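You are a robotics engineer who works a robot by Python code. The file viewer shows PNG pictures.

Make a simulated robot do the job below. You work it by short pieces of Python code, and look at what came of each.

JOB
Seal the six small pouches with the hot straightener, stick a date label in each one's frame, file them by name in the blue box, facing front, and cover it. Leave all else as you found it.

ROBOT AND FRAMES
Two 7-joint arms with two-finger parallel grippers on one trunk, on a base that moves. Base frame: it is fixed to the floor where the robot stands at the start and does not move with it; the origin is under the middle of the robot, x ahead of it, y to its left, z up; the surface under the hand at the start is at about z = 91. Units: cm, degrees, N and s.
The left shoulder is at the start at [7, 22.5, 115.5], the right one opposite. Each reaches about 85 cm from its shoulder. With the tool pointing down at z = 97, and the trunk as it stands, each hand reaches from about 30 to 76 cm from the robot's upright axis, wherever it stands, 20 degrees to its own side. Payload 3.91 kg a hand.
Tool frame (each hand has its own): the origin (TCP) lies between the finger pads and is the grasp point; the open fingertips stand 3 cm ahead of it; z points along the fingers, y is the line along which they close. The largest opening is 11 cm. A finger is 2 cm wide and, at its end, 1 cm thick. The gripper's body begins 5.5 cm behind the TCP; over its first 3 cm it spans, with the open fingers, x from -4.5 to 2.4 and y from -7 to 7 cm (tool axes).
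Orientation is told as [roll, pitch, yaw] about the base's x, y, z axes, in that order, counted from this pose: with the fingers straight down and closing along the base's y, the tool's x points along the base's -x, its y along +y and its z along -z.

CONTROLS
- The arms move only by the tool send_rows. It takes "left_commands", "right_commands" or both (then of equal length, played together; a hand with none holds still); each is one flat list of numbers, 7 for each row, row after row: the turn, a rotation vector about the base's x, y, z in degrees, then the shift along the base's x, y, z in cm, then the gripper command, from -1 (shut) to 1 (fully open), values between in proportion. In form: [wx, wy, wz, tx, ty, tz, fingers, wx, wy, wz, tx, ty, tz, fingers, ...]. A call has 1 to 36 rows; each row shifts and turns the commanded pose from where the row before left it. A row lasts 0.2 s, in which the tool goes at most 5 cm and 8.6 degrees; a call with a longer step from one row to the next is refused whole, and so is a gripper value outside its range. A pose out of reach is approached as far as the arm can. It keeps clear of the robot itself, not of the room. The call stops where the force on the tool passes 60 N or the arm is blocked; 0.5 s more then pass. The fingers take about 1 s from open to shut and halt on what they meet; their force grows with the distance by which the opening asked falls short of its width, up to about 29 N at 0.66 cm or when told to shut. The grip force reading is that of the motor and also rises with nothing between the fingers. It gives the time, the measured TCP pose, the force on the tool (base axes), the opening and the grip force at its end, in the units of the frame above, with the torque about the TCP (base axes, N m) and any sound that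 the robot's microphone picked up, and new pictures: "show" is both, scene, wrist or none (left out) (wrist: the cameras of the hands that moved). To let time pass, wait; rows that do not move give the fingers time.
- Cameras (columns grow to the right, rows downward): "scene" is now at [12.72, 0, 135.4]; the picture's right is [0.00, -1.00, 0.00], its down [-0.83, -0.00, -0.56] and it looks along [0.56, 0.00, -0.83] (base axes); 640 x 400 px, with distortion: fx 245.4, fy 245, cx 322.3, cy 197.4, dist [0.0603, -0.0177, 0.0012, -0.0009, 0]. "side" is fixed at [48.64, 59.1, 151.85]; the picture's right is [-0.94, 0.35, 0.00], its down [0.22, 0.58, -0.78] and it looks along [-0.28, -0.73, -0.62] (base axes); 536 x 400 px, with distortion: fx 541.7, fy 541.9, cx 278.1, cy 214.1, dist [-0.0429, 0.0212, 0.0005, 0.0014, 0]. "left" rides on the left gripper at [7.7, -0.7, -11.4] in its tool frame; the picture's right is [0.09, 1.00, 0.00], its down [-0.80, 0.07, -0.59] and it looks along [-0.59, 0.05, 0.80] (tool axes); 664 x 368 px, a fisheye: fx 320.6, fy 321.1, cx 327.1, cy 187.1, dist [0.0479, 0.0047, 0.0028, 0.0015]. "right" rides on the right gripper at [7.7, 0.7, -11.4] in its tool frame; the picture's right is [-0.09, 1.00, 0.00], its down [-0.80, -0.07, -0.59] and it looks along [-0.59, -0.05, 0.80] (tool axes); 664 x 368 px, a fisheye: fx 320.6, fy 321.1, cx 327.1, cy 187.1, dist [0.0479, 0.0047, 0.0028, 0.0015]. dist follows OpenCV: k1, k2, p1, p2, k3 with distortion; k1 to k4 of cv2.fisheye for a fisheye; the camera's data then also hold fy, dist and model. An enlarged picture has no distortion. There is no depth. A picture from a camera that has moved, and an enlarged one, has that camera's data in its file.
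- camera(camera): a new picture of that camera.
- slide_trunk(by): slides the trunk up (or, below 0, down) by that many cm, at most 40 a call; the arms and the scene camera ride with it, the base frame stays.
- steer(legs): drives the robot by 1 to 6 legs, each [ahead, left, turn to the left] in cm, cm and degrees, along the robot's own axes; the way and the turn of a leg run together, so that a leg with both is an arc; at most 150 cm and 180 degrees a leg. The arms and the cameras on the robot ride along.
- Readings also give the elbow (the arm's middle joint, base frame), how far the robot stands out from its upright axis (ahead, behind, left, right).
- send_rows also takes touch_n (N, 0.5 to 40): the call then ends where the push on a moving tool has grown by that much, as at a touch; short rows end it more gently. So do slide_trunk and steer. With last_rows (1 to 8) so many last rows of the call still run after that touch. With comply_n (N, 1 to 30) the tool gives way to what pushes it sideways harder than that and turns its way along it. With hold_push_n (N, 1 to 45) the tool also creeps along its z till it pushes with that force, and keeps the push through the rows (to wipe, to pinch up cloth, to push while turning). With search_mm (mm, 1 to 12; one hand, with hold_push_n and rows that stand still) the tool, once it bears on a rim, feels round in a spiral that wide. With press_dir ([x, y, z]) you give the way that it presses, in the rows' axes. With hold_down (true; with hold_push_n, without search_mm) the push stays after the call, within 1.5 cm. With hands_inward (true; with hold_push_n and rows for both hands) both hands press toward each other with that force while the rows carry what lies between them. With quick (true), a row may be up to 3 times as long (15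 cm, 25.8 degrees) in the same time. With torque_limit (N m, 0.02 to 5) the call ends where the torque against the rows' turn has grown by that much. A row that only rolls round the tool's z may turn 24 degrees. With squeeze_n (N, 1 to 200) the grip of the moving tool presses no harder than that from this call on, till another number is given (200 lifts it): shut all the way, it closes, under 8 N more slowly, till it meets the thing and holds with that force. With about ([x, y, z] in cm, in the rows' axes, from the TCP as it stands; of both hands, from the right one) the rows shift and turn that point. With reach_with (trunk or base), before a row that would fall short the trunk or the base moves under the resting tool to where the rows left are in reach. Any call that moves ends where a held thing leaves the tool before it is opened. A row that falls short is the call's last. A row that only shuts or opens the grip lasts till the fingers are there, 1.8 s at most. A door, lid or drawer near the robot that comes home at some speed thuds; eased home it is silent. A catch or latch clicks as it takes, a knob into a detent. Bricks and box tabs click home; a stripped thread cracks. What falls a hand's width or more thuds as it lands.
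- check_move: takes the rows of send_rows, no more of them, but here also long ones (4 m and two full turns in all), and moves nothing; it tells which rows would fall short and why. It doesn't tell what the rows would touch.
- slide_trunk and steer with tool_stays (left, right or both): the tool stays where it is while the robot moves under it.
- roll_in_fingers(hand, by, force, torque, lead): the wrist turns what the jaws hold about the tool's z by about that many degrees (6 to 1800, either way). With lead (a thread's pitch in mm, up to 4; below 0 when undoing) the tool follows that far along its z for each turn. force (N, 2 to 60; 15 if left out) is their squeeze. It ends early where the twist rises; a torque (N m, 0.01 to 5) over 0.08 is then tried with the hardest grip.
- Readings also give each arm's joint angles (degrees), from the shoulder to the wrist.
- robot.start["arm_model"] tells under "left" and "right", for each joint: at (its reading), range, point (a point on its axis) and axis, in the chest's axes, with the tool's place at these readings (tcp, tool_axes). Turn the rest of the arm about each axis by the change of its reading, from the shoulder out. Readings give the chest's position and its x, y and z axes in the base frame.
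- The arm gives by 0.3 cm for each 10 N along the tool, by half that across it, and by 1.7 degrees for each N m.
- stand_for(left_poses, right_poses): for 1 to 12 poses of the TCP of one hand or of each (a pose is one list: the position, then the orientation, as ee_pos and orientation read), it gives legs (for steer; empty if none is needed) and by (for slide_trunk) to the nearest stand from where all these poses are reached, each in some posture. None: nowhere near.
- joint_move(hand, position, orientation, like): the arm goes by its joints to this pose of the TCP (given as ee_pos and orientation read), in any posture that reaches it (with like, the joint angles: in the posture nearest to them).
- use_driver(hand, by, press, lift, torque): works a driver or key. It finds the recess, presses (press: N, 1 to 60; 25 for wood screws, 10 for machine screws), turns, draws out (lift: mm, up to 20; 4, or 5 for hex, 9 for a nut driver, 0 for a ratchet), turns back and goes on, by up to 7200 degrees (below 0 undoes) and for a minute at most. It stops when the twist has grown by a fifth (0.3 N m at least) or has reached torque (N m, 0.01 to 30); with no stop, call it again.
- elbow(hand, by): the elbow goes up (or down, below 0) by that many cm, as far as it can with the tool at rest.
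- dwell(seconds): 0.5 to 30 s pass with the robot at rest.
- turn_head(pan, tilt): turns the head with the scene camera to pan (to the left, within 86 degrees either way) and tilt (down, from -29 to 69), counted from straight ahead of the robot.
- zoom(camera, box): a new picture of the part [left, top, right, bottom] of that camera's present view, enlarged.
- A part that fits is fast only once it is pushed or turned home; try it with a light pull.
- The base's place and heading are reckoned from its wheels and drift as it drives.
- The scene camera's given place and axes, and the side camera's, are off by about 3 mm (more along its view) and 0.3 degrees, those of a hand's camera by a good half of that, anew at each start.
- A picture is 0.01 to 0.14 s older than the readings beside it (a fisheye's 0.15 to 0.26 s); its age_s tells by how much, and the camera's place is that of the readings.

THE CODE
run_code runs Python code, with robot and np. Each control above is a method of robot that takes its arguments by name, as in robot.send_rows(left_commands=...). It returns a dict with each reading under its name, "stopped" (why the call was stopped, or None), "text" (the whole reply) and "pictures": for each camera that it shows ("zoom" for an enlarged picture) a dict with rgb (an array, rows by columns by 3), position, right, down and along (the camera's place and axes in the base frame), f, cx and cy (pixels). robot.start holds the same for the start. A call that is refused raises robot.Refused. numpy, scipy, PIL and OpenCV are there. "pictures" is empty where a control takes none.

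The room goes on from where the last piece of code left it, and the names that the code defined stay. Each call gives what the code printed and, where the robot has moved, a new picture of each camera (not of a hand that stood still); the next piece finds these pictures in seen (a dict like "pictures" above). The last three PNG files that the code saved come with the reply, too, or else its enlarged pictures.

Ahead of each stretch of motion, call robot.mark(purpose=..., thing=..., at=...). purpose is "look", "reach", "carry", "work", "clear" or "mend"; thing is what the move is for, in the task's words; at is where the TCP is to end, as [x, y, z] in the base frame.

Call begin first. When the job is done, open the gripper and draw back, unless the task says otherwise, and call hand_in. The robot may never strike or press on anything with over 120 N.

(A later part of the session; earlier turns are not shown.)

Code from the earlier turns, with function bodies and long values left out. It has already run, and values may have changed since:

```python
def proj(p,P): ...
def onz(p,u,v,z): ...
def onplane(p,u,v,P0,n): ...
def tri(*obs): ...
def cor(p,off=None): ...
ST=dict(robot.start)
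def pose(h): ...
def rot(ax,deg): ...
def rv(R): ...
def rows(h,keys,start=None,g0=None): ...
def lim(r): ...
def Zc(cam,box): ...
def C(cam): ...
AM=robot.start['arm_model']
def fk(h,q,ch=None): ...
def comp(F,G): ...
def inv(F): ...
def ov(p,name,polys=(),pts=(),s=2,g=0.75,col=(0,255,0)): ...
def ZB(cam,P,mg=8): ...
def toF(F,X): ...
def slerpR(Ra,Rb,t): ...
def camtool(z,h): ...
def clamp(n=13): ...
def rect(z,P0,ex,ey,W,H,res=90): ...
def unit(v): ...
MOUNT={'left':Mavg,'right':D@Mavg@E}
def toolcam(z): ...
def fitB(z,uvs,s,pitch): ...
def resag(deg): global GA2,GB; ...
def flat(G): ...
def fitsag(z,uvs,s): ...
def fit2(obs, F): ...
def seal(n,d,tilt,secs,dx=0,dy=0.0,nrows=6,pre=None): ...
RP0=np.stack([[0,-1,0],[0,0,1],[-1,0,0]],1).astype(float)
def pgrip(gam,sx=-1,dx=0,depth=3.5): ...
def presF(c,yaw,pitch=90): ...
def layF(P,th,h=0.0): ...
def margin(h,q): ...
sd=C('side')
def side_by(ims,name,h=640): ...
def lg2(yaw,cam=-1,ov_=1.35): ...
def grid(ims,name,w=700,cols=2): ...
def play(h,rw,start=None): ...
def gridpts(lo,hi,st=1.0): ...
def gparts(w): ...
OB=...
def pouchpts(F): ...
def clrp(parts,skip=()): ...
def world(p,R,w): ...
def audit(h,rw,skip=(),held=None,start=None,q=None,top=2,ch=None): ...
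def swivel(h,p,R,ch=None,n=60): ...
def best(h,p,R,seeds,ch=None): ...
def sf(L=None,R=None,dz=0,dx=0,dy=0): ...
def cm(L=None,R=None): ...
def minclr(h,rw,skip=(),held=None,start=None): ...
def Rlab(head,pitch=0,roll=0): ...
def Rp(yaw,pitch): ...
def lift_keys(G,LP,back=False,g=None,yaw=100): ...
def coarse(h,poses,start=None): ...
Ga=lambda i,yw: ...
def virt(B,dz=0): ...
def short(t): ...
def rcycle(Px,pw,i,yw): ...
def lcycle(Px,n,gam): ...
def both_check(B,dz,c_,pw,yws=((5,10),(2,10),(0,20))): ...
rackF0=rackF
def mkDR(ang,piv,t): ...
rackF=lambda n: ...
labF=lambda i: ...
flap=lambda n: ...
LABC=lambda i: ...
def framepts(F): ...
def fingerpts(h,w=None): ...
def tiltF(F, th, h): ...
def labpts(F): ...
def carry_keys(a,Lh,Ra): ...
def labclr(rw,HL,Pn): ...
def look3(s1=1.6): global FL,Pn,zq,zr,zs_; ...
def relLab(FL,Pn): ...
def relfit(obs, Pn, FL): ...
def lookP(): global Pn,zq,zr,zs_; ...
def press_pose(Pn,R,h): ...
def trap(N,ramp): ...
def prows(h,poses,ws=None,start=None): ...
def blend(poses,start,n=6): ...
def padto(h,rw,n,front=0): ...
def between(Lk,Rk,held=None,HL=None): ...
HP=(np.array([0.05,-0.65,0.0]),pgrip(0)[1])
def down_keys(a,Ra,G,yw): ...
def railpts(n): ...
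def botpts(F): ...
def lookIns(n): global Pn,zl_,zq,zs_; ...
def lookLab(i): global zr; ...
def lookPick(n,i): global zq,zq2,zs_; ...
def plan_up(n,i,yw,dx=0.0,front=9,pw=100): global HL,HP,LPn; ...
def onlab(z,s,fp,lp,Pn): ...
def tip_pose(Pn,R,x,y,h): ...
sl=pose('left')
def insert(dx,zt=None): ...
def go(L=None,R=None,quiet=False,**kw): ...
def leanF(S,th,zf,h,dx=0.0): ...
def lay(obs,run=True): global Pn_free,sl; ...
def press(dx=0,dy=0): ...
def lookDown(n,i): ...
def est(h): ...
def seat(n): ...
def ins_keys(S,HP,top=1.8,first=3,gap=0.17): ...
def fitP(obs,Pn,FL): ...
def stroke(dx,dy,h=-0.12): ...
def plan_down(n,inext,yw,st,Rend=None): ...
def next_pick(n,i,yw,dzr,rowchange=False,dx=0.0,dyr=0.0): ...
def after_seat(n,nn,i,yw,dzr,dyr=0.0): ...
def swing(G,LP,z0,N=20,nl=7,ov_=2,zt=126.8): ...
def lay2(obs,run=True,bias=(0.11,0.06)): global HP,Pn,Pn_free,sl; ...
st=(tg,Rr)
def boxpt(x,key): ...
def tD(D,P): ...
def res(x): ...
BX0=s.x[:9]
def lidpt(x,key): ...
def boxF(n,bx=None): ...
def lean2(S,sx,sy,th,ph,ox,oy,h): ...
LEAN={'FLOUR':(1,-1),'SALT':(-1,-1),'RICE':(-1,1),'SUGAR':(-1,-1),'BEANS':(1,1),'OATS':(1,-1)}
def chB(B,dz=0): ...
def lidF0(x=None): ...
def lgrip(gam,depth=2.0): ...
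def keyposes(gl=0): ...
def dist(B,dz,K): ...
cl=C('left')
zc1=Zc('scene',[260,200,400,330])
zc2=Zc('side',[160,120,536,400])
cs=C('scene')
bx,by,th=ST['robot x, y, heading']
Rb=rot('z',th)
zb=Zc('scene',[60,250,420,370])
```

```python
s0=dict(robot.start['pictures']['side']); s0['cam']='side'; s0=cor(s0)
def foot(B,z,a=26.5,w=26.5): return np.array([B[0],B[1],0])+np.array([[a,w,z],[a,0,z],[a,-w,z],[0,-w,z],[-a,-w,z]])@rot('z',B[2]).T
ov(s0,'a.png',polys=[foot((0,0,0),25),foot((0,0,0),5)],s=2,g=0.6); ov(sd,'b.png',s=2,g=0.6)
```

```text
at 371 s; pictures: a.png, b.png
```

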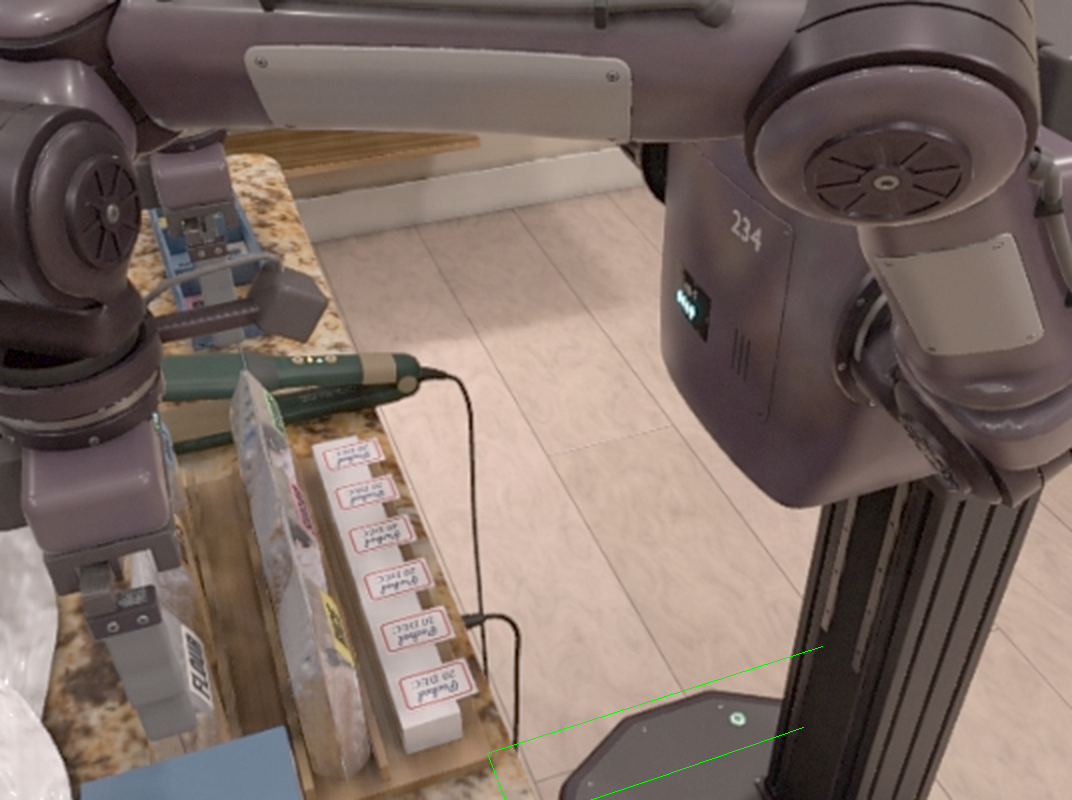

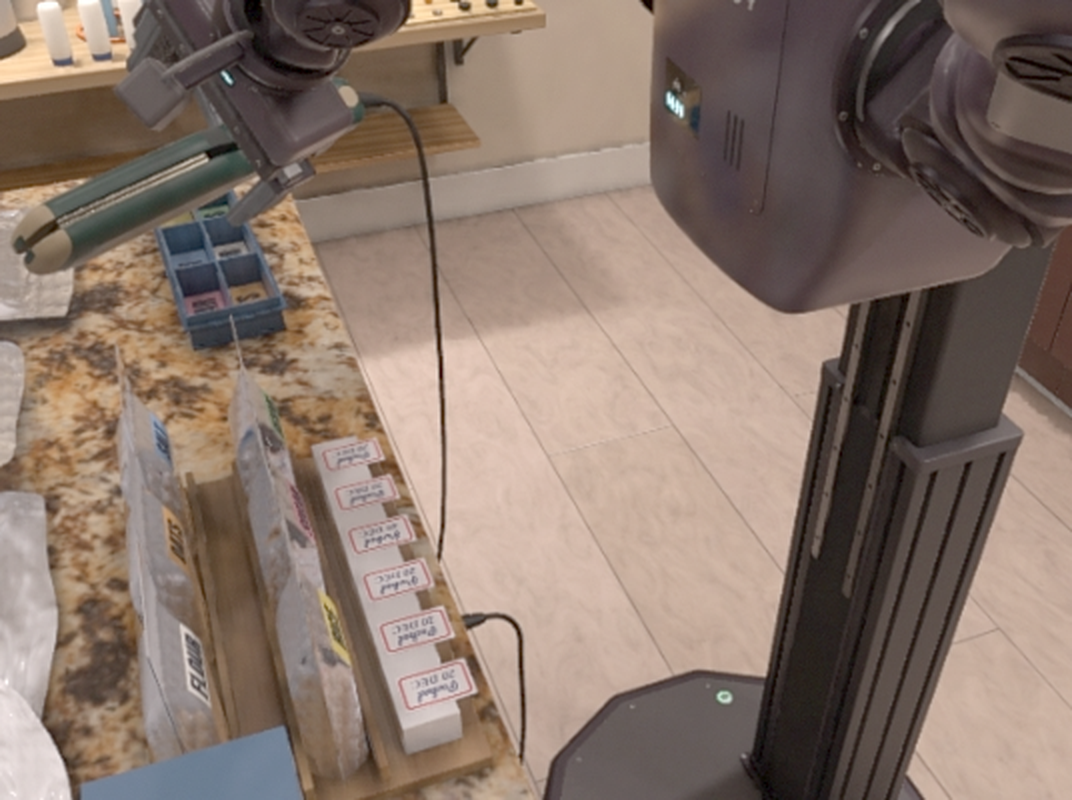

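```python
Gs=comp(rackF('FLOUR'),HP); up=(np.array([48,10,126.5]),Gs[1])
def test(B,dz,K,seqs):
    V=virt(B,dz); out=[]
    for sq in seqs:
        ps=[(np.array([50,14.7,122.]),slerpR(pose('left')[1],Gs[1],0.4)),up]+[V(K[k]) for k in sq]
        t=cm(coarse('left',ps),None); out.append(short(t))
    return out
K=keyposes(-10)
seqs=[['bFLOUR','ruSALT','rSALT','ruSALT','bSALT'],['ruRICE','rRICE','ruRICE','bRICE'],['ruSUGAR','rSUGAR','ruSUGAR','bSUGAR','ruBEANS','rBEANS','bBEANS'],['ruOATS','rOATS','ruOATS','bOATS'],['lidu','lid','lidu','ruSUGAR','lbu','lb']]
for B,dz in [((2,-30,-20),0),((2,-30,-20),-10),((3,-30,-30),0),((3,-30,-30),-10),((4,-31,-10),-5),((0,-30,-35),-5)]:
    print(B,dz,dist(B,dz,K)); 
    for x in test(B,dz,K,seqs): print('    ',x)
```

```text
(2, -30, -20) 0 {'rOATS': 42, 'ruOATS': 42, 'bOATS': 37, 'bFLOUR': 45, 'rBEANS': 32, 'ruBEANS': 32, 'bBEANS': 55, 'rSUGAR': 34, 'ruSUGAR': 34, 'bSUGAR': 48, 'rSALT': 40, 'ruSALT': 40, 'bSALT': 55, 'rRICE': 44, 'ruRICE': 43, 'bRICE': 62, 'lid': 60, 'lidu': 59, 'lb': 54, 'lbu': 55}
     left: row 3, 4, 6, 7 (row 3: the arm would meet the other arm; short by 23.0 cm and 8.0 degrees
     left: row 3, 4, 5, 6 (row 3: joint 3, 5 at its end; short by 26.9 cm and 10.0 degrees
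     left: row 3, 4, 5, 6, 7, 8, 9 (row 3: joint 3, 5 at its end; short by 15.8 cm and 1.0 degrees
     left: row 3, 4, 5, 6 (row 3: joint 3, 5 at its end; short by 13.9 cm and 1.0 degrees
     left: row 3, 4, 5, 6, 7, 8 (row 3: joint 3, 5 at its end; short by 48.0 cm and 9.0 degrees
(2, -30, -20) -10 {'rOATS': 41, 'ruOATS': 44, 'bOATS': 37, 'bFLOUR': 45, 'rBEANS': 31, 'ruBEANS': 35, 'bBEANS': 55, 'rSUGAR': 34, 'ruSUGAR': 37, 'bSUGAR': 48, 'rSALT': 39, 'ruSALT': 42, 'bSALT': 55, 'rRICE': 43, 'ruRICE': 45, 'bRICE': 62, 'lid': 60, 'lidu': 61, 'lb': 55, 'lbu': 58}
     left: row 3, 4, 5, 6, 7 (row 3: the arm would meet the other arm; short by 16.6 cm and 6.0 degrees
     left: row 3, 4, 5, 6 (row 3: joint 3, 5 at its end; short by 28.1 cm and 10.0 degrees
     left: row 3, 4, 5, 6, 7, 8, 9 (row 3: joint 3, 5 at its end; short by 17.4 cm and 1.0 degrees
     left: row 3, 4, 5, 6 (row 3: joint 3, 5 at its end; short by 16.4 cm and 1.0 degrees
     left: row 3, 4, 5, 6, 7, 8 (row 3: joint 3, 5 at its end; short by 50.0 cm and 9.0 degrees
(3, -30, -30) 0 {'rOATS': 39, 'ruOATS': 39, 'bOATS': 32, 'bFLOUR': 41, 'rBEANS': 29, 'ruBEANS': 28, 'bBEANS': 51, 'rSUGAR': 32, 'ruSUGAR': 32, 'bSUGAR': 43, 'rSALT': 36, 'ruSALT': 36, 'bSALT': 50, 'rRICE': 43, 'ruRICE': 42, 'bRICE': 57, 'lid': 60, 'lidu': 58, 'lb': 50, 'lbu': 51}
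     left: row 3, 4, 5, 6, 7 (row 3: the arm would meet the other arm; short by 17.1 cm and 11.0 degrees
     left: row 3, 4, 5, 6 (row 3: joint 3, 5 at its end; short by 36.4 cm and 14.0 degrees
     left: row 3, 4, 5, 6, 7, 8, 9 (row 3: joint 3, 5 at its end; short by 25.1 cm and 7.0 degrees
     left: row 3, 4, 5, 6 (row 3: joint 3, 5 at its end; short by 24.1 cm and 7.0 degrees
     left: row 3, 4, 5, 6, 7, 8 (row 3: joint 3, 5 at its end; short by 57.5 cm and 13.0 degrees
(3, -30, -30) -10 {'rOATS': 39, 'ruOATS': 41, 'bOATS': 32, 'bFLOUR': 41, 'rBEANS': 28, 'ruBEANS': 32, 'bBEANS': 51, 'rSUGAR': 31, 'ruSUGAR': 35, 'bSUGAR': 43, 'rSALT': 35, 'ruSALT': 39, 'bSALT': 50, 'rRICE': 42, 'ruRICE': 45, 'bRICE': 57, 'lid': 59, 'lidu': 61, 'lb': 50, 'lbu': 54}
     left: row 3, 4, 5, 6, 7 (row 3: the arm would meet the other arm; short by 10.8 cm and 8.0 degrees
     left: row 3, 4, 5, 6 (row 3: joint 3, 5 at its end; short by 37.2 cm and 14.0 degrees
     left: row 3, 4, 5, 6, 7, 8, 9 (row 3: joint 3, 5 at its end; short by 26.2 cm and 8.0 degrees
     left: row 3, 4, 5, 6 (row 3: joint 3, 5 at its end; short by 25.5 cm and 8.0 degrees
     left: row 3, 4, 5, 6, 7, 8 (row 3: joint 3, 5 at its end; short by 59.0 cm and 13.0 degrees
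(4, -31, -10) -5 {'rOATS': 42, 'ruOATS': 44, 'bOATS': 38, 'bFLOUR': 47, 'rBEANS': 33, 'ruBEANS': 34, 'bBEANS': 57, 'rSUGAR': 35, 'ruSUGAR': 36, 'bSUGAR': 49, 'rSALT': 41, 'ruSALT': 42, 'bSALT': 56, 'rRICE': 43, 'ruRICE': 44, 'bRICE': 63, 'lid': 60, 'lidu': 60, 'lb': 56, 'lbu': 59}
     left: row 3, 4, 7 (row 3: the arm would meet the other arm; short by 26.4 cm and 8.0 degrees
     left: row 3, 4, 5, 6 (row 3: joint 3, 5 at its end; short by 19.1 cm and 11.0 degrees
     left: row 3, 4, 5, 6, 7, 9 (row 3: joint 3, 5 at its end; short by 8.8 cm and 3.0 degrees
     left: row 3, 4, 5, 6 (row 3: joint 3, 5 at its end; short by 5.9 cm and 3.0 degrees
     left: row 3, 4, 5, 6, 7, 8 (row 3: joint 3, 5 at its end; short by 40.5 cm and 11.0 degrees
(0, -30, -35) -5 {'rOATS': 41, 'ruOATS': 42, 'bOATS': 32, 'bFLOUR': 40, 'rBEANS': 30, 'ruBEANS': 32, 'bBEANS': 50, 'rSUGAR': 34, 'ruSUGAR': 35, 'bSUGAR': 43, 'rSALT': 37, 'ruSALT': 39, 'bSALT': 50, 'rRICE': 44, 'ruRICE': 45, 'bRICE': 57, 'lid': 62, 'lidu': 61, 'lb': 49, 'lbu': 52}
     left: row 3, 4, 5, 6, 7 (row 3: the arm would meet the other arm; short by 9.7 cm and 12.0 degrees
     left: row 3, 4, 5, 6 (row 3: joint 3, 5 at its end; short by 40.7 cm and 17.0 degrees
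     left: row 3, 4, 5, 6, 7, 8, 9 (row 3: joint 3, 5 at its end; short by 29.4 cm and 12.0 degrees
     left: row 3, 4, 5, 6 (row 3: joint 3, 5 at its end; short by 29.3 cm and 12.0 degrees
     left: row 3, 4, 5, 6, 7 (row 3: joint 3, 5 at its end; short by 62.6 cm and 16.0 degrees
at 371 s; pictures: scene, side
```

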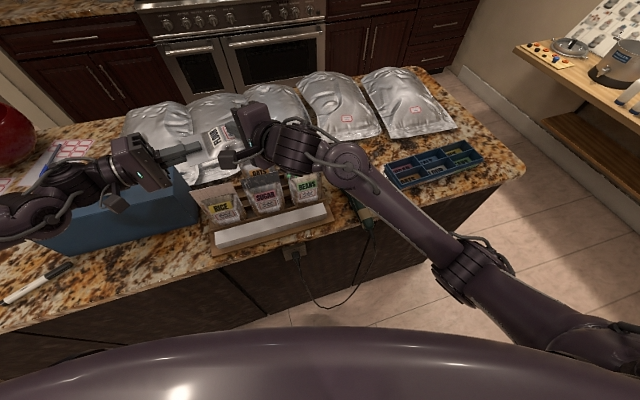

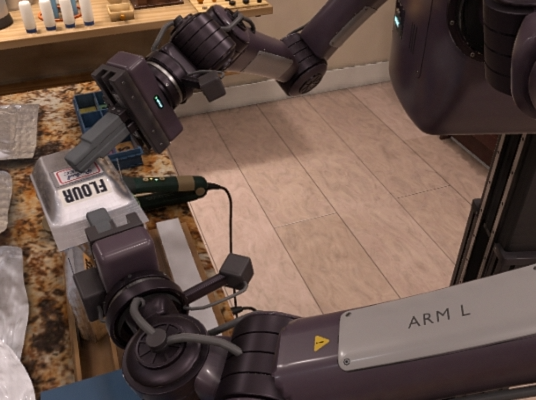

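```python
import time
def marg(h,p,R,q,ch,steps=25):
    """best min joint margin along the self-motion, starting from q; returns margin, joint, q, elbow"""
    rg=np.array(AM[h]['range'],float); q=np.array(q,float)
    def solve(q,n):
        for _ in range(n):
            a,B,pts,axs=fk(h,q,ch); e=np.r_[p-a,20*np.radians(rv(R@B.T))]
            J=np.vstack([np.cross(axs,a-pts).T,20*axs.T])
            if np.linalg.norm(e)<0.03: break
            dq=np.degrees(J.T@np.linalg.solve(J@J.T+0.5*np.eye(6),e)); q=q+dq*min(1,20/np.abs(dq).max())
        return q,np.linalg.norm(e),J,pts
    m=lambda q:np.minimum(q-rg[:,0],rg[:,1]-q)
    q,e,J,pts=solve(q,40)
    if e>0.3: return (-99,0,q,pts[3])
    st_=12.; b=m(q).min()
    for _ in range(steps):
        n=np.linalg.svd(J)[2][-1]; ok=False
        for s_ in (1,-1):
            q2,e2,J2,p2=solve(q+s_*st_*n,5)
            if e2<0.3 and m(q2).min()>b+0.05: q,J,pts,b=q2,J2,p2,m(q2).min(); ok=True; break
        if not ok:
            st_/=2.5
            if st_<1: break
    return (round(b),int(m(q).argmin())+1,q,pts[3])
QS=[110,60,-130,90,-70,50,60]
t0=time.time()
ch0=(np.array([0,0,134.5]),np.eye(3)); Rd=comp(rackF0('SALT'),pgrip(0))[1]
for zrel,gam in ((107,0),(120,0),(97,0),(110,0),(110,-20),(120,-25)):
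    print('z',zrel,'gam',gam); Rg=comp(rackF0('SALT'),pgrip(gam))[1]
    for x in (55,47,40):
        print('  ',x,[marg('left',np.array([x,y,zrel]),Rg,QS,ch0)[:2] for y in (70,60,50,40,30,15,0,-15,-25)])
print(time.time()-t0)
```

```text
z 107 gam 0
   55 [(-99, 0), (-7, 3), (12, 5), (14, 5), (16, 3), (20, 3), (21, 2), (-10, 2), (-99, 0)]
   47 [(-15, 3), (9, 3), (10, 5), (12, 5), (15, 5), (20, 3), (24, 5), (3, 2), (-24, 2)]
   40 [(8, 3), (4, 5), (3, 5), (6, 3), (12, 5), (21, 3), (26, 3), (8, 2), (-18, 2)]
z 120 gam 0
   55 [(-99, 0), (-31, 3), (1, 5), (5, 3), (9, 3), (15, 3), (19, 3), (-8, 2), (-99, 0)]
   47 [(-40, 3), (-3, 3), (-2, 5), (2, 5), (8, 3), (18, 5), (24, 3), (1, 2), (-19, 2)]
   40 [(-9, 3), (-10, 5), (-10, 5), (-4, 5), (5, 5), (19, 3), (28, 3), (8, 2), (-15, 2)]
z 97 gam 0
   55 [(-99, 0), (-5, 3), (21, 5), (21, 3), (22, 5), (23, 3), (20, 2), (-16, 3), (-99, 0)]
   47 [(-7, 3), (21, 5), (20, 3), (21, 5), (22, 3), (23, 5), (25, 5), (1, 2), (-28, 3)]
   40 [(21, 3), (19, 5), (18, 5), (19, 5), (21, 5), (23, 5), (25, 3), (7, 2), (-23, 2)]
z 110 gam 0
   55 [(-99, 0), (-11, 3), (10, 5), (12, 3), (15, 5), (19, 5), (21, 5), (-10, 2), (-99, 0)]
   47 [(-20, 3), (6, 5), (7, 3), (9, 3), (13, 5), (20, 5), (24, 5), (3, 2), (-22, 2)]
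   40 [(4, 5), (0, 5), (-1, 5), (3, 5), (10, 5), (20, 5), (27, 3), (8, 2), (-18, 2)]
z 110 gam -20
   55 [(-25, 3), (10, 5), (8, 5), (8, 5), (9, 5), (10, 5), (0, 2), (-44, 3), (-99, 0)]
   47 [(11, 5), (7, 5), (5, 5), (5, 5), (8, 5), (13, 3), (9, 2), (-25, 2), (-99, 0)]
   40 [(6, 5), (-1, 3), (-2, 5), (1, 3), (7, 5), (15, 3), (12, 2), (-16, 2), (-33, 2)]
z 120 gam -25
   55 [(-31, 3), (3, 5), (1, 3), (2, 5), (3, 5), (5, 5), (-14, 3), (-99, 0), (-99, 0)]
   47 [(3, 5), (-2, 5), (-3, 3), (-1, 3), (3, 3), (10, 5), (2, 5), (-23, 2), (-99, 0)]
   40 [(-4, 5), (-10, 3), (-10, 5), (-4, 5), (3, 3), (14, 3), (8, 5), (-22, 2), (-31, 2)]
4.666302919387817
at 371 s; pictures: none, as the robot has not moved
```

```python
def evalB(B,dz,K,keys=None):
    ch=chB(B,dz); return {k:marg('left',*K[k],QS,ch)[:2] for k in (keys or K)}
GAM={'FLOUR':0,'SALT':0,'RICE':15,'SUGAR':0,'BEANS':15,'OATS':0}
K=keyposes(0); ks=['bFLOUR','bSALT','bRICE','bBEANS','ruRICE','ruSUGAR','ruBEANS','ruOATS','lid','lidu','lb','lbu']
t0=time.time()
for B in [(2,-30,-20),(0,-36,-10),(-4,-36,-20),(0,-42,-5),(2,-45,0),(-2,-45,-10),(-6,-40,-15),(2,-50,10),(-5,-30,-25)]:
    o=evalB(B,9.5,K,ks); print(B,' '.join('%s:%d/%d'%(k,*v) for k,v in o.items()))
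print(time.time()-t0)
```

```text
(2, -30, -20) bFLOUR:20/2 bSALT:21/2 bRICE:-1/2 bBEANS:8/2 ruRICE:25/5 ruSUGAR:22/5 ruBEANS:18/4 ruOATS:-4/3 lid:4/4 lidu:-40/3 lb:18/5 lbu:18/2
(0, -36, -10) bFLOUR:19/2 bSALT:13/2 bRICE:-7/2 bBEANS:7/2 ruRICE:-7/5 ruSUGAR:-2/3 ruBEANS:9/3 ruOATS:7/5 lid:-99/0 lidu:-99/0 lb:15/5 lbu:14/5
(-4, -36, -20) bFLOUR:25/3 bSALT:21/3 bRICE:4/2 bBEANS:20/2 ruRICE:29/2 ruSUGAR:25/2 ruBEANS:30/5 ruOATS:2/3 lid:-99/0 lidu:-99/0 lb:23/3 lbu:20/3
(0, -42, -5) bFLOUR:23/2 bSALT:17/2 bRICE:-3/2 bBEANS:13/2 ruRICE:0/5 ruSUGAR:2/3 ruBEANS:10/5 ruOATS:8/5 lid:-99/0 lidu:-99/0 lb:18/2 lbu:18/2
(2, -45, 0) bFLOUR:23/2 bSALT:17/2 bRICE:-2/2 bBEANS:12/2 ruRICE:1/5 ruSUGAR:4/5 ruBEANS:11/5 ruOATS:9/5 lid:-99/0 lidu:-99/0 lb:18/2 lbu:19/5
(-2, -45, -10) bFLOUR:25/3 bSALT:22/5 bRICE:11/2 bBEANS:23/2 ruRICE:-3/3 ruSUGAR:-3/3 ruBEANS:3/5 ruOATS:6/5 lid:-99/0 lidu:-99/0 lb:24/5 lbu:22/3
(-6, -40, -15) bFLOUR:26/5 bSALT:19/3 bRICE:-4/3 bBEANS:20/2 ruRICE:-3/5 ruSUGAR:-2/5 ruBEANS:5/5 ruOATS:6/5 lid:-99/0 lidu:-99/0 lb:22/3 lbu:20/5
(2, -50, 10) bFLOUR:22/2 bSALT:8/2 bRICE:-9/2 bBEANS:11/2 ruRICE:-21/3 ruSUGAR:10/5 ruBEANS:15/5 ruOATS:9/3 lid:-99/0 lidu:-99/0 lb:14/2 lbu:15/2
(-5, -30, -25) bFLOUR:24/3 bSALT:19/3 bRICE:-21/3 bBEANS:15/2 ruRICE:28/5 ruSUGAR:25/5 ruBEANS:29/4 ruOATS:-1/5 lid:-99/0 lidu:-18/4 lb:21/5 lbu:18/5
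3.4492099285125732
at 371 s; pictures: none, as the robot has not moved
```

```python
LEAN['RICE']=(1,1)
def pathposes(gR=10,gl=-12):
    K={}; H=pgrip(gR); H0=pgrip(0)
    up=lambda X,d:(X[0]+d,X[1])
    K['oS']=up(comp(rackF0('SALT'),H0),[-3,-10,13]); K['oB']=up(comp(rackF0('BEANS'),H0),[-2,-8,13])
    K['uSU']=up(comp(rackF0('SUGAR'),H0),[0,0,5]); K['uR']=up(comp(rackF0('RICE'),H),[0,0,5])
    K['mid']=K['oS']
    K['bS']=comp(lean2(boxF('SALT'),-1,-1,10,4,0,0,6),H0); K['bB']=comp(lean2(boxF('BEANS'),1,1,10,4,0,0,6),pgrip(15)); K['bB0']=comp(boxF('BEANS'),pgrip(15))
    K['bR']=comp(lean2(boxF('RICE'),1,1,10,4,0,0,6),H); K['bR0']=comp(boxF('RICE'),H)
    Lf=comp(lidF0(),lgrip(gl)); Lb=comp((np.array([BX0[0],BX0[1],110.6]),rot('z',BX0[2])@RP0),lgrip(gl))
    K['lb']=Lb; K['lbu']=up(Lb,[0,0,16]); K['lm']=up(Lf,[-4,-38,14]);  K['lu']=up(Lf,[0,-2,5]); K['lid']=Lf
    return K
def evalP(B,dz,K,keys=None):
    ch=chB(B,dz); q=QS; o={}
    for k in (keys or K):
        m=marg('left',*K[k],q,ch,steps=12)
        if m[0]>-99 and m[2][5]<0: m=(-50,6,m[2])
        o[k]=m[:2]; q=m[2] if m[0]>-30 else QS
    return o
K=pathposes(); t0=time.time(); RES=[]
fk_=['oS','oB','uSU','uR','mid','bS','bB','bB0','bR','bR0']; lk_=['lb','lbu','lm','lu','lid']
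for th in (5,-10,-25):
    for bx in (-1,4):
        for by in (-28,-34,-40,-46,-52):
            o=evalP((bx,by,th),9.5,K); a=min((o[k][0],k,o[k][1]) for k in fk_); b=min((o[k][0],k,o[k][1]) for k in lk_); print((bx,by,th),a,b)
print(time.time()-t0)
```

```text
(-1, -28, 5) (-99, 'bB0', 0) (-99, 'lb', 0)
(-1, -34, 5) (-99, 'bR0', 0) (-99, 'lid', 0)
(-1, -40, 5) (-50, 'bB', 6) (-99, 'lid', 0)
(-1, -46, 5) (-50, 'bB', 6) (-99, 'lid', 0)
(-1, -52, 5) (-50, 'bB', 6) (-99, 'lid', 0)
(4, -28, 5) (-99, 'bR', 0) (-42, 'lb', 3)
(4, -34, 5) (-50, 'bB', 6) (-34, 'lid', 3)
(4, -40, 5) (-50, 'bB', 6) (-99, 'lid', 0)
(4, -46, 5) (-50, 'bB', 6) (-99, 'lid', 0)
(4, -52, 5) (-50, 'bB', 6) (-99, 'lid', 0)
(-1, -28, -10) (-99, 'bR0', 0) (-26, 'lb', 3)
(-1, -34, -10) (-50, 'bB', 6) (-99, 'lid', 0)
(-1, -40, -10) (-50, 'bB', 6) (-99, 'lid', 0)
(-1, -46, -10) (-50, 'bB', 6) (-99, 'lid', 0)
(-1, -52, -10) (-58, 'mid', 5) (-99, 'lid', 0)
(4, -28, -10) (-50, 'bB', 6) (-21, 'lb', 2)
(4, -34, -10) (-50, 'bB', 6) (-3, 'lbu', 2)
(4, -40, -10) (-50, 'bB', 6) (-99, 'lid', 0)
(4, -46, -10) (-50, 'bB', 6) (-99, 'lid', 0)
(4, -52, -10) (-50, 'bB', 6) (-99, 'lid', 0)
(-1, -28, -25) (-50, 'bB', 6) (-50, 'lu', 6)
(-1, -34, -25) (-1, 'oB', 3) (-47, 'lm', 3)
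(-1, -40, -25) (-8, 'oB', 5) (-99, 'lid', 0)
(-1, -46, -25) (-50, 'bB', 6) (-99, 'lid', 0)
(-1, -52, -25) (-50, 'bB', 6) (-99, 'lid', 0)
(4, -28, -25) (-50, 'bB', 6) (-50, 'lm', 6)
(4, -34, -25) (-50, 'bB', 6) (-62, 'lm', 3)
(4, -40, -25) (-50, 'bB', 6) (-99, 'lid', 0)
(4, -46, -25) (-50, 'bB', 6) (-99, 'lid', 0)
(4, -52, -25) (-50, 'bB', 6) (-99, 'lid', 0)
13.766875505447388
at 371 s; pictures: none, as the robot has not moved
```

```python
pr,Rr=pose('right'); RPARK=[(np.array([36,-8,126.]),Rr),(np.array([22,-50,118.]),rot('z',-10)@Rr)]
def test(B,dz,K,seqs,full=False):
    V=virt(B,dz); out=[]
    for sq in seqs:
        ps=[(np.array([50,14.7,116.6]),pose('left')[1]),(np.array([48,12,122.]),slerpR(pose('left')[1],Gs[1],0.5)),(np.array([46,6,122.]),Gs[1])]+[V(K[k]) for k in sq]
        Lk=coarse('left',ps); Rk=padto('right',coarse('right',RPARK),len(Lk))
        t=cm(Lk,Rk); out.append(t if full else short(t).replace('left: ','').replace(' at its end','').replace(' degrees','d'))
    return out
K['bF']=comp(lean2(boxF('FLOUR'),1,-1,10,4,0,0,6),pgrip(0)); K['rR']=comp(rackF0('RICE'),pgrip(10)); K['ov']=(np.array([46,-40,125.]),Gs[1])
seqs=[['bF','oS','uSU','rR','uR','oB','ov','bR','bR0'],['bF','oS','ov','bS','ov','oB','bB','bB0'],['bF','oS','lu','lid','lu','lm','lbu','lb']]
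t0=time.time()
for B in [(4,-46,0),(4,-42,-10),(4,-38,-18),(4,-33,-25),(0,-38,-20),(4,-30,-20)]:
    print(B,test(B,9.5,K,seqs))
print(time.time()-t0)
```

```text
(4, -46, 0) ['OK', 'OK', 'row 6, 7, 8, 9 (row 6: joint 3; short by 13.8 cm and 3.0d']
(4, -42, -10) ['row 6, 7, 8, 10, 11, 12 (row 6: joint 3, 5; short by 5.9 cm and 0.0d', 'OK', 'row 6, 7, 8, 9, 10, 11 (row 6: joint 3; short by 6.9 cm and 1.0d']
(4, -38, -18) ['row 6, 7, 8, 9 (row 6: joint 3, 5; short by 16.7 cm and 0.0d', 'row 9 (row 9: joint 3, 5; short by 0.7 cm and 0.0d', 'row 6, 7, 8, 9, 10 (row 6: joint 3, 5; short by 48.4 cm and 11.0d']
(4, -33, -25) ['row 6, 7, 8, 9 (row 6: joint 3, 5; short by 19.7 cm and 0.0d', 'row 9 (row 9: joint 3, 5; short by 1.6 cm and 0.0d', 'row 6, 7, 8, 9, 10 (row 6: joint 3, 5; short by 51.4 cm and 11.0d']
(0, -38, -20) ['row 6, 7, 8, 9 (row 6: joint 3, 5; short by 15.2 cm and 0.0d', 'row 9 (row 9: joint 3, 5; short by 0.5 cm and 0.0d', 'row 6, 7, 8, 9, 10 (row 6: joint 3, 5; short by 46.8 cm and 10.0d']
(4, -30, -20) ['row 6, 7, 8, 9, 11 (row 6: joint 3, 5; short by 9.8 cm and 0.0d', 'OK', 'row 6, 7, 8, 9, 10 (row 6: joint 3, 5; short by 41.8 cm and 9.0d']
23.029107332229614
at 371 s; pictures: scene, side
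```

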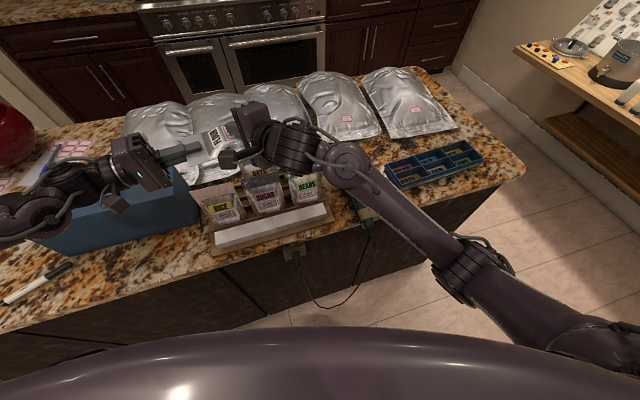

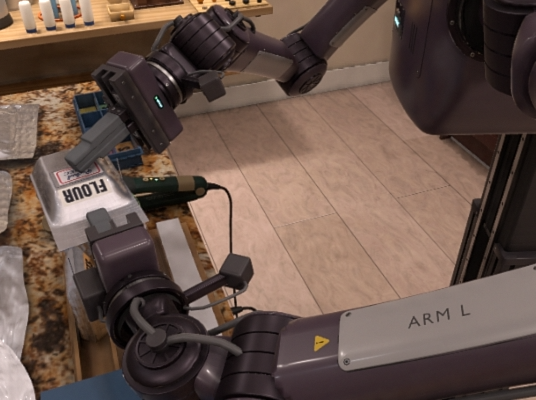

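```python
BF=(3.5,-46,0); DZ=9.0
print(MOUNT if not isinstance(MOUNT,dict) else {k:v for k,v in MOUNT.items()})
cr=C('right'); pr,Rr=pose('right'); print(Rr.T)
def camat(c,P0,P1):
    M=comp(P1,inv(P0)); q=dict(c); q['position']=M[0]+M[1]@c['position']
    for k in('right','down','along'): q[k]=M[1]@c[k]
    return q
bc=np.array([boxpt(BX0,('o',a,b)) for a,b in((-1,1),(1,1),(1,-1),(-1,-1))])
def Rpark(az,pit,roll):
    z=rot('z',az)@np.array([np.cos(np.radians(pit)),0,-np.sin(np.radians(pit))]); x=rot('z',az)@np.array([0,1.,0]); R=np.stack([x,np.cross(z,x),z],1); return R@rot('z',roll)
for p,az,pit,ro in [((28,-80,113),60,20,25),((30,-82,112),70,20,30),((32,-84,112),75,15,35),((26,-78,112),55,15,40)]:
    P=(np.array(p,float),Rpark(az,pit,ro)); c=camat(cr,(pr,Rr),P)
    print(p,az,np.round(c['position']),np.round(proj(c,bc)).tolist(),marg('right',*P,ST['right_joint angles'],chB(BF,DZ))[:4])
```

```text
{'left': array([[ 0.09, -0.8 , -0.59],
       [ 1.  ,  0.07,  0.05],
       [-0.  , -0.59,  0.8 ]]), 'right': array([[-0.09, -0.8 , -0.59],
       [ 1.  , -0.07, -0.05],
       [ 0.  , -0.59,  0.8 ]])}
[[-0.47  0.88  0.12]
 [ 0.34  0.06  0.94]
 [ 0.82  0.48 -0.32]]
(28, -80, 113) 60 [ 18. -85. 121.] [[287.0, -18.0], [320.0, 12.0], [325.0, 161.0], [280.0, 142.0]] (7, 5, array([-57.8 ,  35.13,  50.6 , 113.06, -76.64,  38.39, 120.93]), array([ -9.08, -86.92, 129.79]))
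(30, -82, 112) 70 [ 21. -88. 120.] [[310.0, 3.0], [343.0, 34.0], [342.0, 174.0], [296.0, 147.0]] (9, 1, array([-57.26,  52.76,  43.02, 102.26, -74.87,  47.08, 120.01]), array([ -3.33, -93.1 , 133.03]))
(32, -84, 112) 75 [ 24. -92. 120.] [[299.0, 24.0], [333.0, 53.0], [338.0, 182.0], [289.0, 154.0]] (11, 5, array([-53.93,  66.62,  32.12,  91.12, -72.65,  60.78, 118.7 ]), array([  2.39, -96.35, 135.71]))
(26, -78, 112) 55 [ 16. -83. 120.] [[258.0, 6.0], [299.0, 24.0], [352.0, 168.0], [306.0, 165.0]] (7, 1, array([-58.54,  25.62,  48.94, 114.59, -76.4 ,  38.65, 132.09]), array([-11.57, -82.72, 128.56]))
at 371 s; pictures: none, as the robot has not moved
```

```python
for p,az,pit,ro in [((36,-84,116),55,25,20),((38,-86,116),65,25,20),((36,-86,114),60,35,10),((34,-86,112),55,40,0),((40,-88,114),70,30,15),((38,-88,112),60,45,0)]:
    P=(np.array(p,float),Rpark(az,pit,ro)); c=camat(cr,(pr,Rr),P)
    print(p,az,pit,np.round(c['position']),np.round(proj(c,bc)).tolist(),marg('right',*P,ST['right_joint angles'],chB(BF,DZ))[:4])
```

```text
(36, -84, 116) 55 25 [ 25. -87. 124.] [[258.0, -89.0], [295.0, -54.0], [277.0, 93.0], [224.0, 65.0]] (14, 1, array([-51.65,  45.98,  51.98, 110.11, -69.36,  34.6 , 132.13]), array([ -4.45, -91.06, 130.29]))
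(38, -86, 116) 65 25 [ 28. -91. 124.] [[284.0, -66.0], [315.0, -29.0], [282.0, 102.0], [232.0, 64.0]] (14, 1, array([-52.03,  62.3 ,  46.08,  98.23, -69.  ,  45.82, 125.25]), array([  1.09, -95.62, 134.62]))
(36, -86, 114) 60 35 [ 26. -89. 122.] [[355.0, -102.0], [380.0, -58.0], [326.0, 74.0], [284.0, 30.0]] (12, 5, array([-53.74,  54.84,  51.25, 105.93, -71.76,  31.3 , 119.08]), array([ -1.93, -93.82, 133.02]))
(34, -86, 112) 55 40 [ 23. -88. 120.] [[413.0, -110.0], [429.0, -62.0], [358.0, 67.0], [325.0, 18.0]] (11, 1, array([-54.81,  47.99,  52.84, 110.67, -72.4 ,  22.48, 110.87]), array([ -4.5 , -91.75, 131.61]))
(40, -88, 114) 70 30 [ 30. -94. 122.] [[335.0, -75.0], [360.0, -33.0], [307.0, 82.0], [265.0, 32.0]] (17, 5, array([-48.24,  74.07,  35.94,  89.14, -67.2 ,  49.02, 115.79]), array([  5.99, -97.56, 137.59]))
(38, -88, 112) 60 45 [ 28. -91. 121.] [[443.0, -113.0], [458.0, -62.0], [375.0, 52.0], [344.0, -6.0]] (13, 5, array([-51.77,  62.03,  47.43, 102.72, -70.65,  24.06, 111.57]), array([  1.04, -95.58, 134.55]))
at 371 s; pictures: none, as the robot has not moved
```

```python
for k in range(6): OB.pop('lab%d'%k,None)
OB.pop('FLOUR',None); OB.pop('FLOURf',None)
V=virt(BF,DZ)
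PR=(np.array([36,-84,117.]),Rpark(55,15,25)); print(np.round(proj(camat(cr,(pr,Rr),PR),bc)).tolist(),marg('right',*PR,ST['right_joint angles'],chB(BF,DZ))[:3])
PR0=V(PR)
Fup=comp(lean2(boxF('FLOUR'),1,-1,0,0,1.5,1.0,15.5),HP); Fup0=V(Fup); print(PR0[0],Fup,Fup0[0])
a=st[0]+[0,0,0.75]
Rk=rows('right',[(2,a+[-0.4,-0.2,1.6],st[1],None),(4,[42,-7,123.5],slerpR(st[1],PR0[1],0.12),None),(8,[27,-32,118],slerpR(st[1],PR0[1],0.55),None),(9,PR0[0],PR0[1],None)],start=st)
Lk=rows('left',[(6,[43,12.5,117.2],slerpR(sl[1],Fup0[1],0.12),None),(7,[35.0,3,116.3],slerpR(sl[1],Fup0[1],0.58),None),(8,Fup0[0],Fup0[1],None)],start=sl)
Lk=padto('left',Lk,0,front=5); N=max(len(Lk),len(Rk)); Rk=padto('right',Rk,N); Lk=padto('left',Lk,N)
print(lim(Lk),lim(Rk),between(Lk,Rk,HP)); print(minclr('left',Lk,held=HP)[:4],minclr('right',Rk)[:2]); print(cm(Lk,Rk))
```

```text
[[203.0, -50.0], [242.0, -21.0], [245.0, 123.0], [189.0, 102.0]] (15, 1, array([-50.56,  44.55,  49.66, 106.6 , -67.52,  43.69, 134.12]))
[ 13.88 -43.49 108.  ] (array([ 43.35, -51.3 , 122.87]), array([[-0.06,  1.  ,  0.  ],
       [ 1.  ,  0.06, -0.  ],
       [-0.  , -0.  , -1.  ]])) [ 31.07 -14.72 113.87]
(26, np.float64(10.5), np.float64(2.9)) (26, np.float64(1.1), np.float64(4.1)) [1.1, 2.2, 2.7, 3.0, 3.9, 6.0, 8.0, 10.3, 13.1, 16.0, 18.9, 21.6, 23.8, 25.0, 25.4, 25.9, 26.7, 27.7, 28.4, 28.7, 28.9, 28.8, 28.5, 27.4, 26.3, 25.6]
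[(2.1, 'body', 'lid', 1), (2.1, 'body', 'lid', 2), (2.1, 'body', 'lid', 3), (2.1, 'body', 'lid', 4)] [(8.1, 'body', 'BEANSf', 1), (9.3, 'body', 'BEANSf', 2)]
every row is in reach
at 371 s; pictures: scene, side
```

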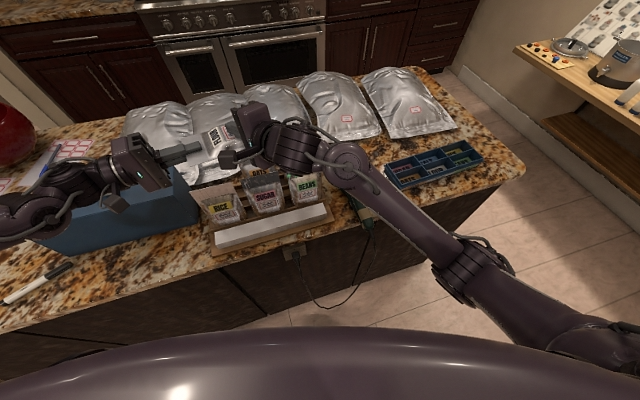

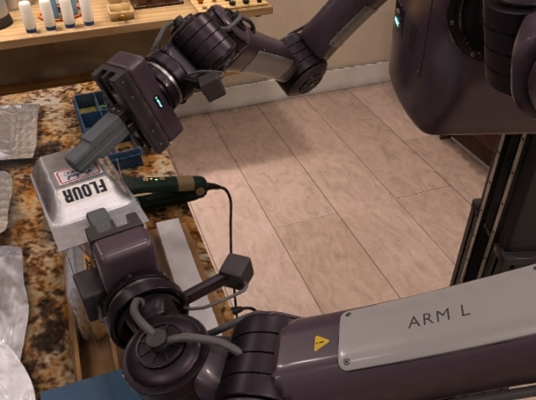

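```python
Lk=rows('left',[(7,[42.5,12.0,117.6],slerpR(sl[1],Fup0[1],0.17),None),(8,[34.8,2,116.5],slerpR(sl[1],Fup0[1],0.6),None),(9,Fup0[0],Fup0[1],None)],start=sl)
Rk=rows('right',[(2,a+[-0.4,-0.2,1.6],st[1],None),(4,[42,-7,123.5],slerpR(st[1],PR0[1],0.12),None),(8,[27,-30,117],slerpR(st[1],PR0[1],0.6),None),(8,PR0[0],PR0[1],None)],start=st)
Lk=padto('left',Lk,0,front=4); N=max(len(Lk),len(Rk)); Rk=padto('right',Rk,N); Lk=padto('left',Lk,N)
print(lim(Lk),lim(Rk),between(Lk,Rk,HP)); q=audit('left',Lk,held=HP); print(cm(Lk,Rk))
```

```text
(28, np.float64(8.2), np.float64(2.4)) (28, np.float64(1.2), np.float64(4.1)) [1.1, 2.2, 2.7, 3.0, 3.7, 5.4, 7.1, 9.2, 11.7, 14.2, 16.9, 19.4, 21.5, 22.9, 23.8, 24.9, 26.2, 27.6, 28.9, 29.9, 30.3, 30.3, 29.5, 28.7, 28.0, 27.0, 26.2, 25.6]
1 [ 50.33  14.67 116.61] [-89.   0.  10.] [  75.   88. -107.  103.   21.   48.  168.] [0. 0.] [(2.1, 'body', 'lid'), (2.3, 'body', 'RICEf')]
2 [ 50.33  14.67 116.61] [-89.   0.  10.] [  75.   88. -107.  103.   21.   48.  168.] [0. 0.] [(2.1, 'body', 'lid'), (2.3, 'body', 'RICEf')]
3 [ 50.33  14.67 116.61] [-89.   0.  10.] [  75.   88. -107.  103.   21.   48.  168.] [0. 0.] [(2.1, 'body', 'lid'), (2.3, 'body', 'RICEf')]
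4 [ 50.33  14.67 116.61] [-89.   0.  10.] [  75.   88. -107.  103.   21.   48.  168.] [0. 0.] [(2.1, 'body', 'lid'), (2.3, 'body', 'RICEf')]
5 [ 49.66  14.47 116.68] [-88.  -1.   9.] [  76.   89. -107.  105.   19.   49.  165.] [0. 0.] [(2.3, 'body', 'lid'), (2.5, 'body', 'RICEf')]
6 [ 48.71  14.21 116.79] [-87.  -2.   7.] [  76.   90. -107.  106.   15.   49.  162.] [0. 0.] [(2.6, 'body', 'RICEf'), (2.7, 'body', 'lid')]
7 [ 47.55  13.89 116.93] [-86.  -4.   5.] [  77.   91. -106.  108.   11.   50.  158.] [0. 0.] [(2.8, 'body', 'RICEf'), (3.1, 'body', 'lid')]
8 [ 46.28  13.51 117.06] [-84.  -6.   3.] [  78.   93. -105.  110.    6.   50.  153.] [0. 0.] [(3.0, 'body', 'RICEf'), (3.7, 'body', 'lid')]
9 [ 44.97  13.07 117.18] [-82.  -8.   0.] [  78.   94. -103.  112.    0.   51.  148.] [0. 0.] [(3.3, 'body', 'RICEf'), (4.4, 'body', 'lid')]
10 [ 43.72  12.58 117.27] [-80. -11.  -3.] [  79.   94. -102.  114.   -5.   51.  143.] [0. 0.] [(3.7, 'body', 'RICEf'), (5.1, 'held', 'SUGARf')]
11 [ 42.59  12.03 117.3 ] [-78. -13.  -6.] [  79.   95. -100.  116.  -11.   50.  138.] [0. 0.] [(4.0, 'body', 'RICEf'), (5.0, 'held', 'BEANSf')]
12 [ 41.53  11.32 117.27] [-75. -16. -10.] [ 80.  94. -98. 117. -17.  50. 133.] [0. 0.] [(4.6, 'body', 'RICEf'), (4.9, 'held', 'BEANSf')]
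13 [ 40.45  10.38 117.2 ] [-70. -18. -16.] [ 81.  93. -95. 118. -25.  48. 127.] [0. 0.] [(5.2, 'body', 'RICEf'), (5.5, 'held', 'BEANSf')]
14 [ 39.36   9.24 117.08] [-65. -21. -22.] [ 82.  90. -93. 120. -33.  46. 121.] [0. 0.] [(6.0, 'body', 'RICEf'), (6.6, 'held', 'BEANSf')]
15 [ 38.29   7.95 116.94] [-59. -23. -30.] [ 84.  87. -91. 121. -40.  43. 116.] [0. 0.] [(6.8, 'body', 'RICEf'), (7.8, 'held', 'BEANSf')]
16 [ 37.29   6.54 116.77] [-52. -25. -38.] [ 86.  83. -90. 122. -47.  40. 112.] [0. 0.] [(7.6, 'body', 'RICEf'), (8.8, 'held', 'SUGARf')]
17 [ 36.36   5.05 116.58] [-46. -26. -46.] [ 89.  78. -89. 122. -52.  36. 109.] [0. 0.] [(8.3, 'body', 'RICEf'), (9.1, 'body', 'SUGARf')]
18 [ 35.56   3.54 116.39] [-39. -25. -54.] [ 91.  72. -88. 123. -57.  33. 107.] [0. 0.] [(9.0, 'body', 'RICEf'), (9.3, 'body', 'SUGARf')]
19 [ 34.89   2.03 116.2 ] [-33. -25. -61.] [ 93.  67. -88. 123. -61.  30. 106.] [0. 0.] [(9.5, 'body', 'RICEf'), (9.7, 'body', 'SUGARf')]
20 [ 34.31   0.34 115.97] [-28. -23. -67.] [ 95.  60. -89. 122. -64.  27. 105.] [0. 0.] [(10.1, 'body', 'SUGARf'), (10.4, 'body', 'RICEf')]
21 [ 33.75  -1.69 115.67] [-22. -21. -74.] [ 97.  53. -89. 121. -67.  24. 104.] [0. 0.] [(10.2, 'held', 'bar'), (10.5, 'held', 'counter')]
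22 [ 33.23  -3.92 115.33] [-17. -18. -81.] [ 99.  44. -91. 118. -70.  21. 104.] [0. 0.] [(9.1, 'held', 'str'), (9.5, 'held', 'str2')]
23 [ 32.73  -6.23 114.96] [-12. -15. -87.] [101.  36. -92. 115. -73.  19. 103.] [0. 0.] [(7.4, 'held', 'str'), (8.5, 'held', 'str2')]
24 [ 32.29  -8.5  114.59] [ -8. -11. -92.] [103.  27. -94. 111. -75.  18. 102.] [0. 0.] [(5.9, 'held', 'str'), (7.6, 'held', 'str2')]
25 [ 31.9  -10.61 114.24] [ -5.  -8. -97.] [105.  20. -95. 107. -77.  17. 100.] [0. 0.] [(4.5, 'held', 'str'), (6.3, 'held', 'cord')]
26 [ 31.58 -12.42 113.94] [  -2.   -5. -100.] [106.  13. -97. 103. -79.  16.  99.] [0. 0.] [(3.3, 'held', 'str'), (5.1, 'held', 'cord')]
27 [ 31.32 -13.83 113.71] [  -0.   -2. -103.] [107.   8. -98.  99. -80.  16.  97.] [0. 0.] [(2.6, 'held', 'str'), (4.3, 'held', 'cord')]
28 [ 31.16 -14.69 113.57] [   1.   -1. -105.] [108.   5. -99.  97. -80.  16.  96.] [0. 0.] [(2.2, 'held', 'str'), (3.8, 'held', 'cord')]
every row is in reach
at 371 s; pictures: scene, side
```

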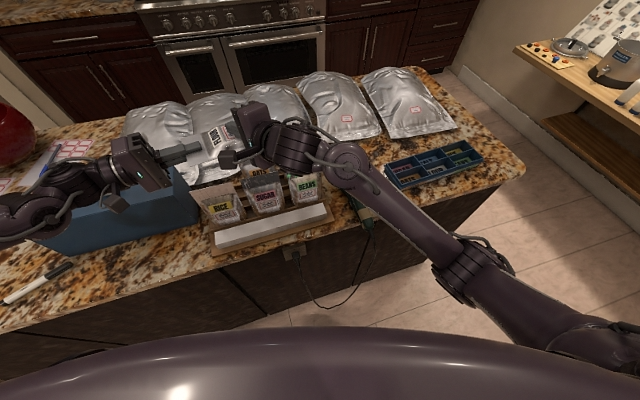

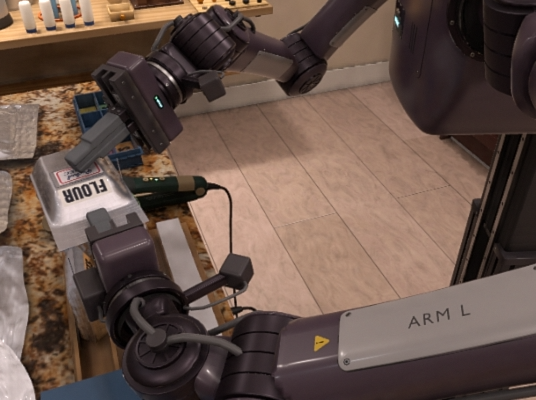

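```python
Fup0=(Fup0[0]+[0,0,1.6],Fup0[1])
Lk=rows('left',[(7,[42.5,12.0,117.6],slerpR(sl[1],Fup0[1],0.17),None),(8,[34.8,2,117.0],slerpR(sl[1],Fup0[1],0.6),None),(9,Fup0[0],Fup0[1],None)],start=sl)
Lk=padto('left',Lk,0,front=4); Rk=padto('right',Rk,len(Lk))
t=cm(Lk,Rk); print(t,lim(Lk))
if t.startswith('every'):
    robot.mark(purpose='carry',thing='FLOUR pouch',at=list(np.round(Fup0[0],1)))
    r=go(Lk,Rk)
    Pn=comp(pose('left'),inv(HP))
    zq=ZB('scene',np.vstack([botpts(Pn),framepts(Pn),Pn[0]]),12); ov(zq,'a.png',polys=[botpts(Pn),framepts(Pn)],s=2)
    zs_=ZB('side',np.vstack([botpts(Pn),framepts(Pn),Pn[0]]),20); ov(zs_,'b.png',polys=[botpts(Pn)],s=2)
```

```text
every row is in reach (28, np.float64(8.2), np.float64(2.4))
t 378.2 stopped: None
  left [31.2, -14.67, 115.61] [-0.2, -0.6, -105.0] F [0.4, -0.7, -0.9] M [0.0, 0.0, 0.0] w 0.07 gf 29.2 q [118.9, 4.6, -106.0, 100.2, -70.6, 25.7, 99.2]
  right [13.97, -43.78, 107.64] [73.9, 24.1, -59.7] F [0.1, -0.1, -0.5] M [-0.02, 0.02, 0.03] w 0.0 gf 22.8 q [-46.4, 42.0, 49.6, 105.7, -72.8, 41.6, 131.3]
  > left joints allow a turn about the tool's z of: [260.0, -70.0]
  > right joints allow a turn about the tool's z of: [40.0, -310.0]
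    left meas-cmd [0.16 0.18 0.01] [-0.1  0.6  0.1]
    right meas-cmd [ 0.08 -0.33 -0.3 ] [-0.2  0.2  0.1]
at 378 s; pictures: scene, right, left, side, a.png, b.png
```

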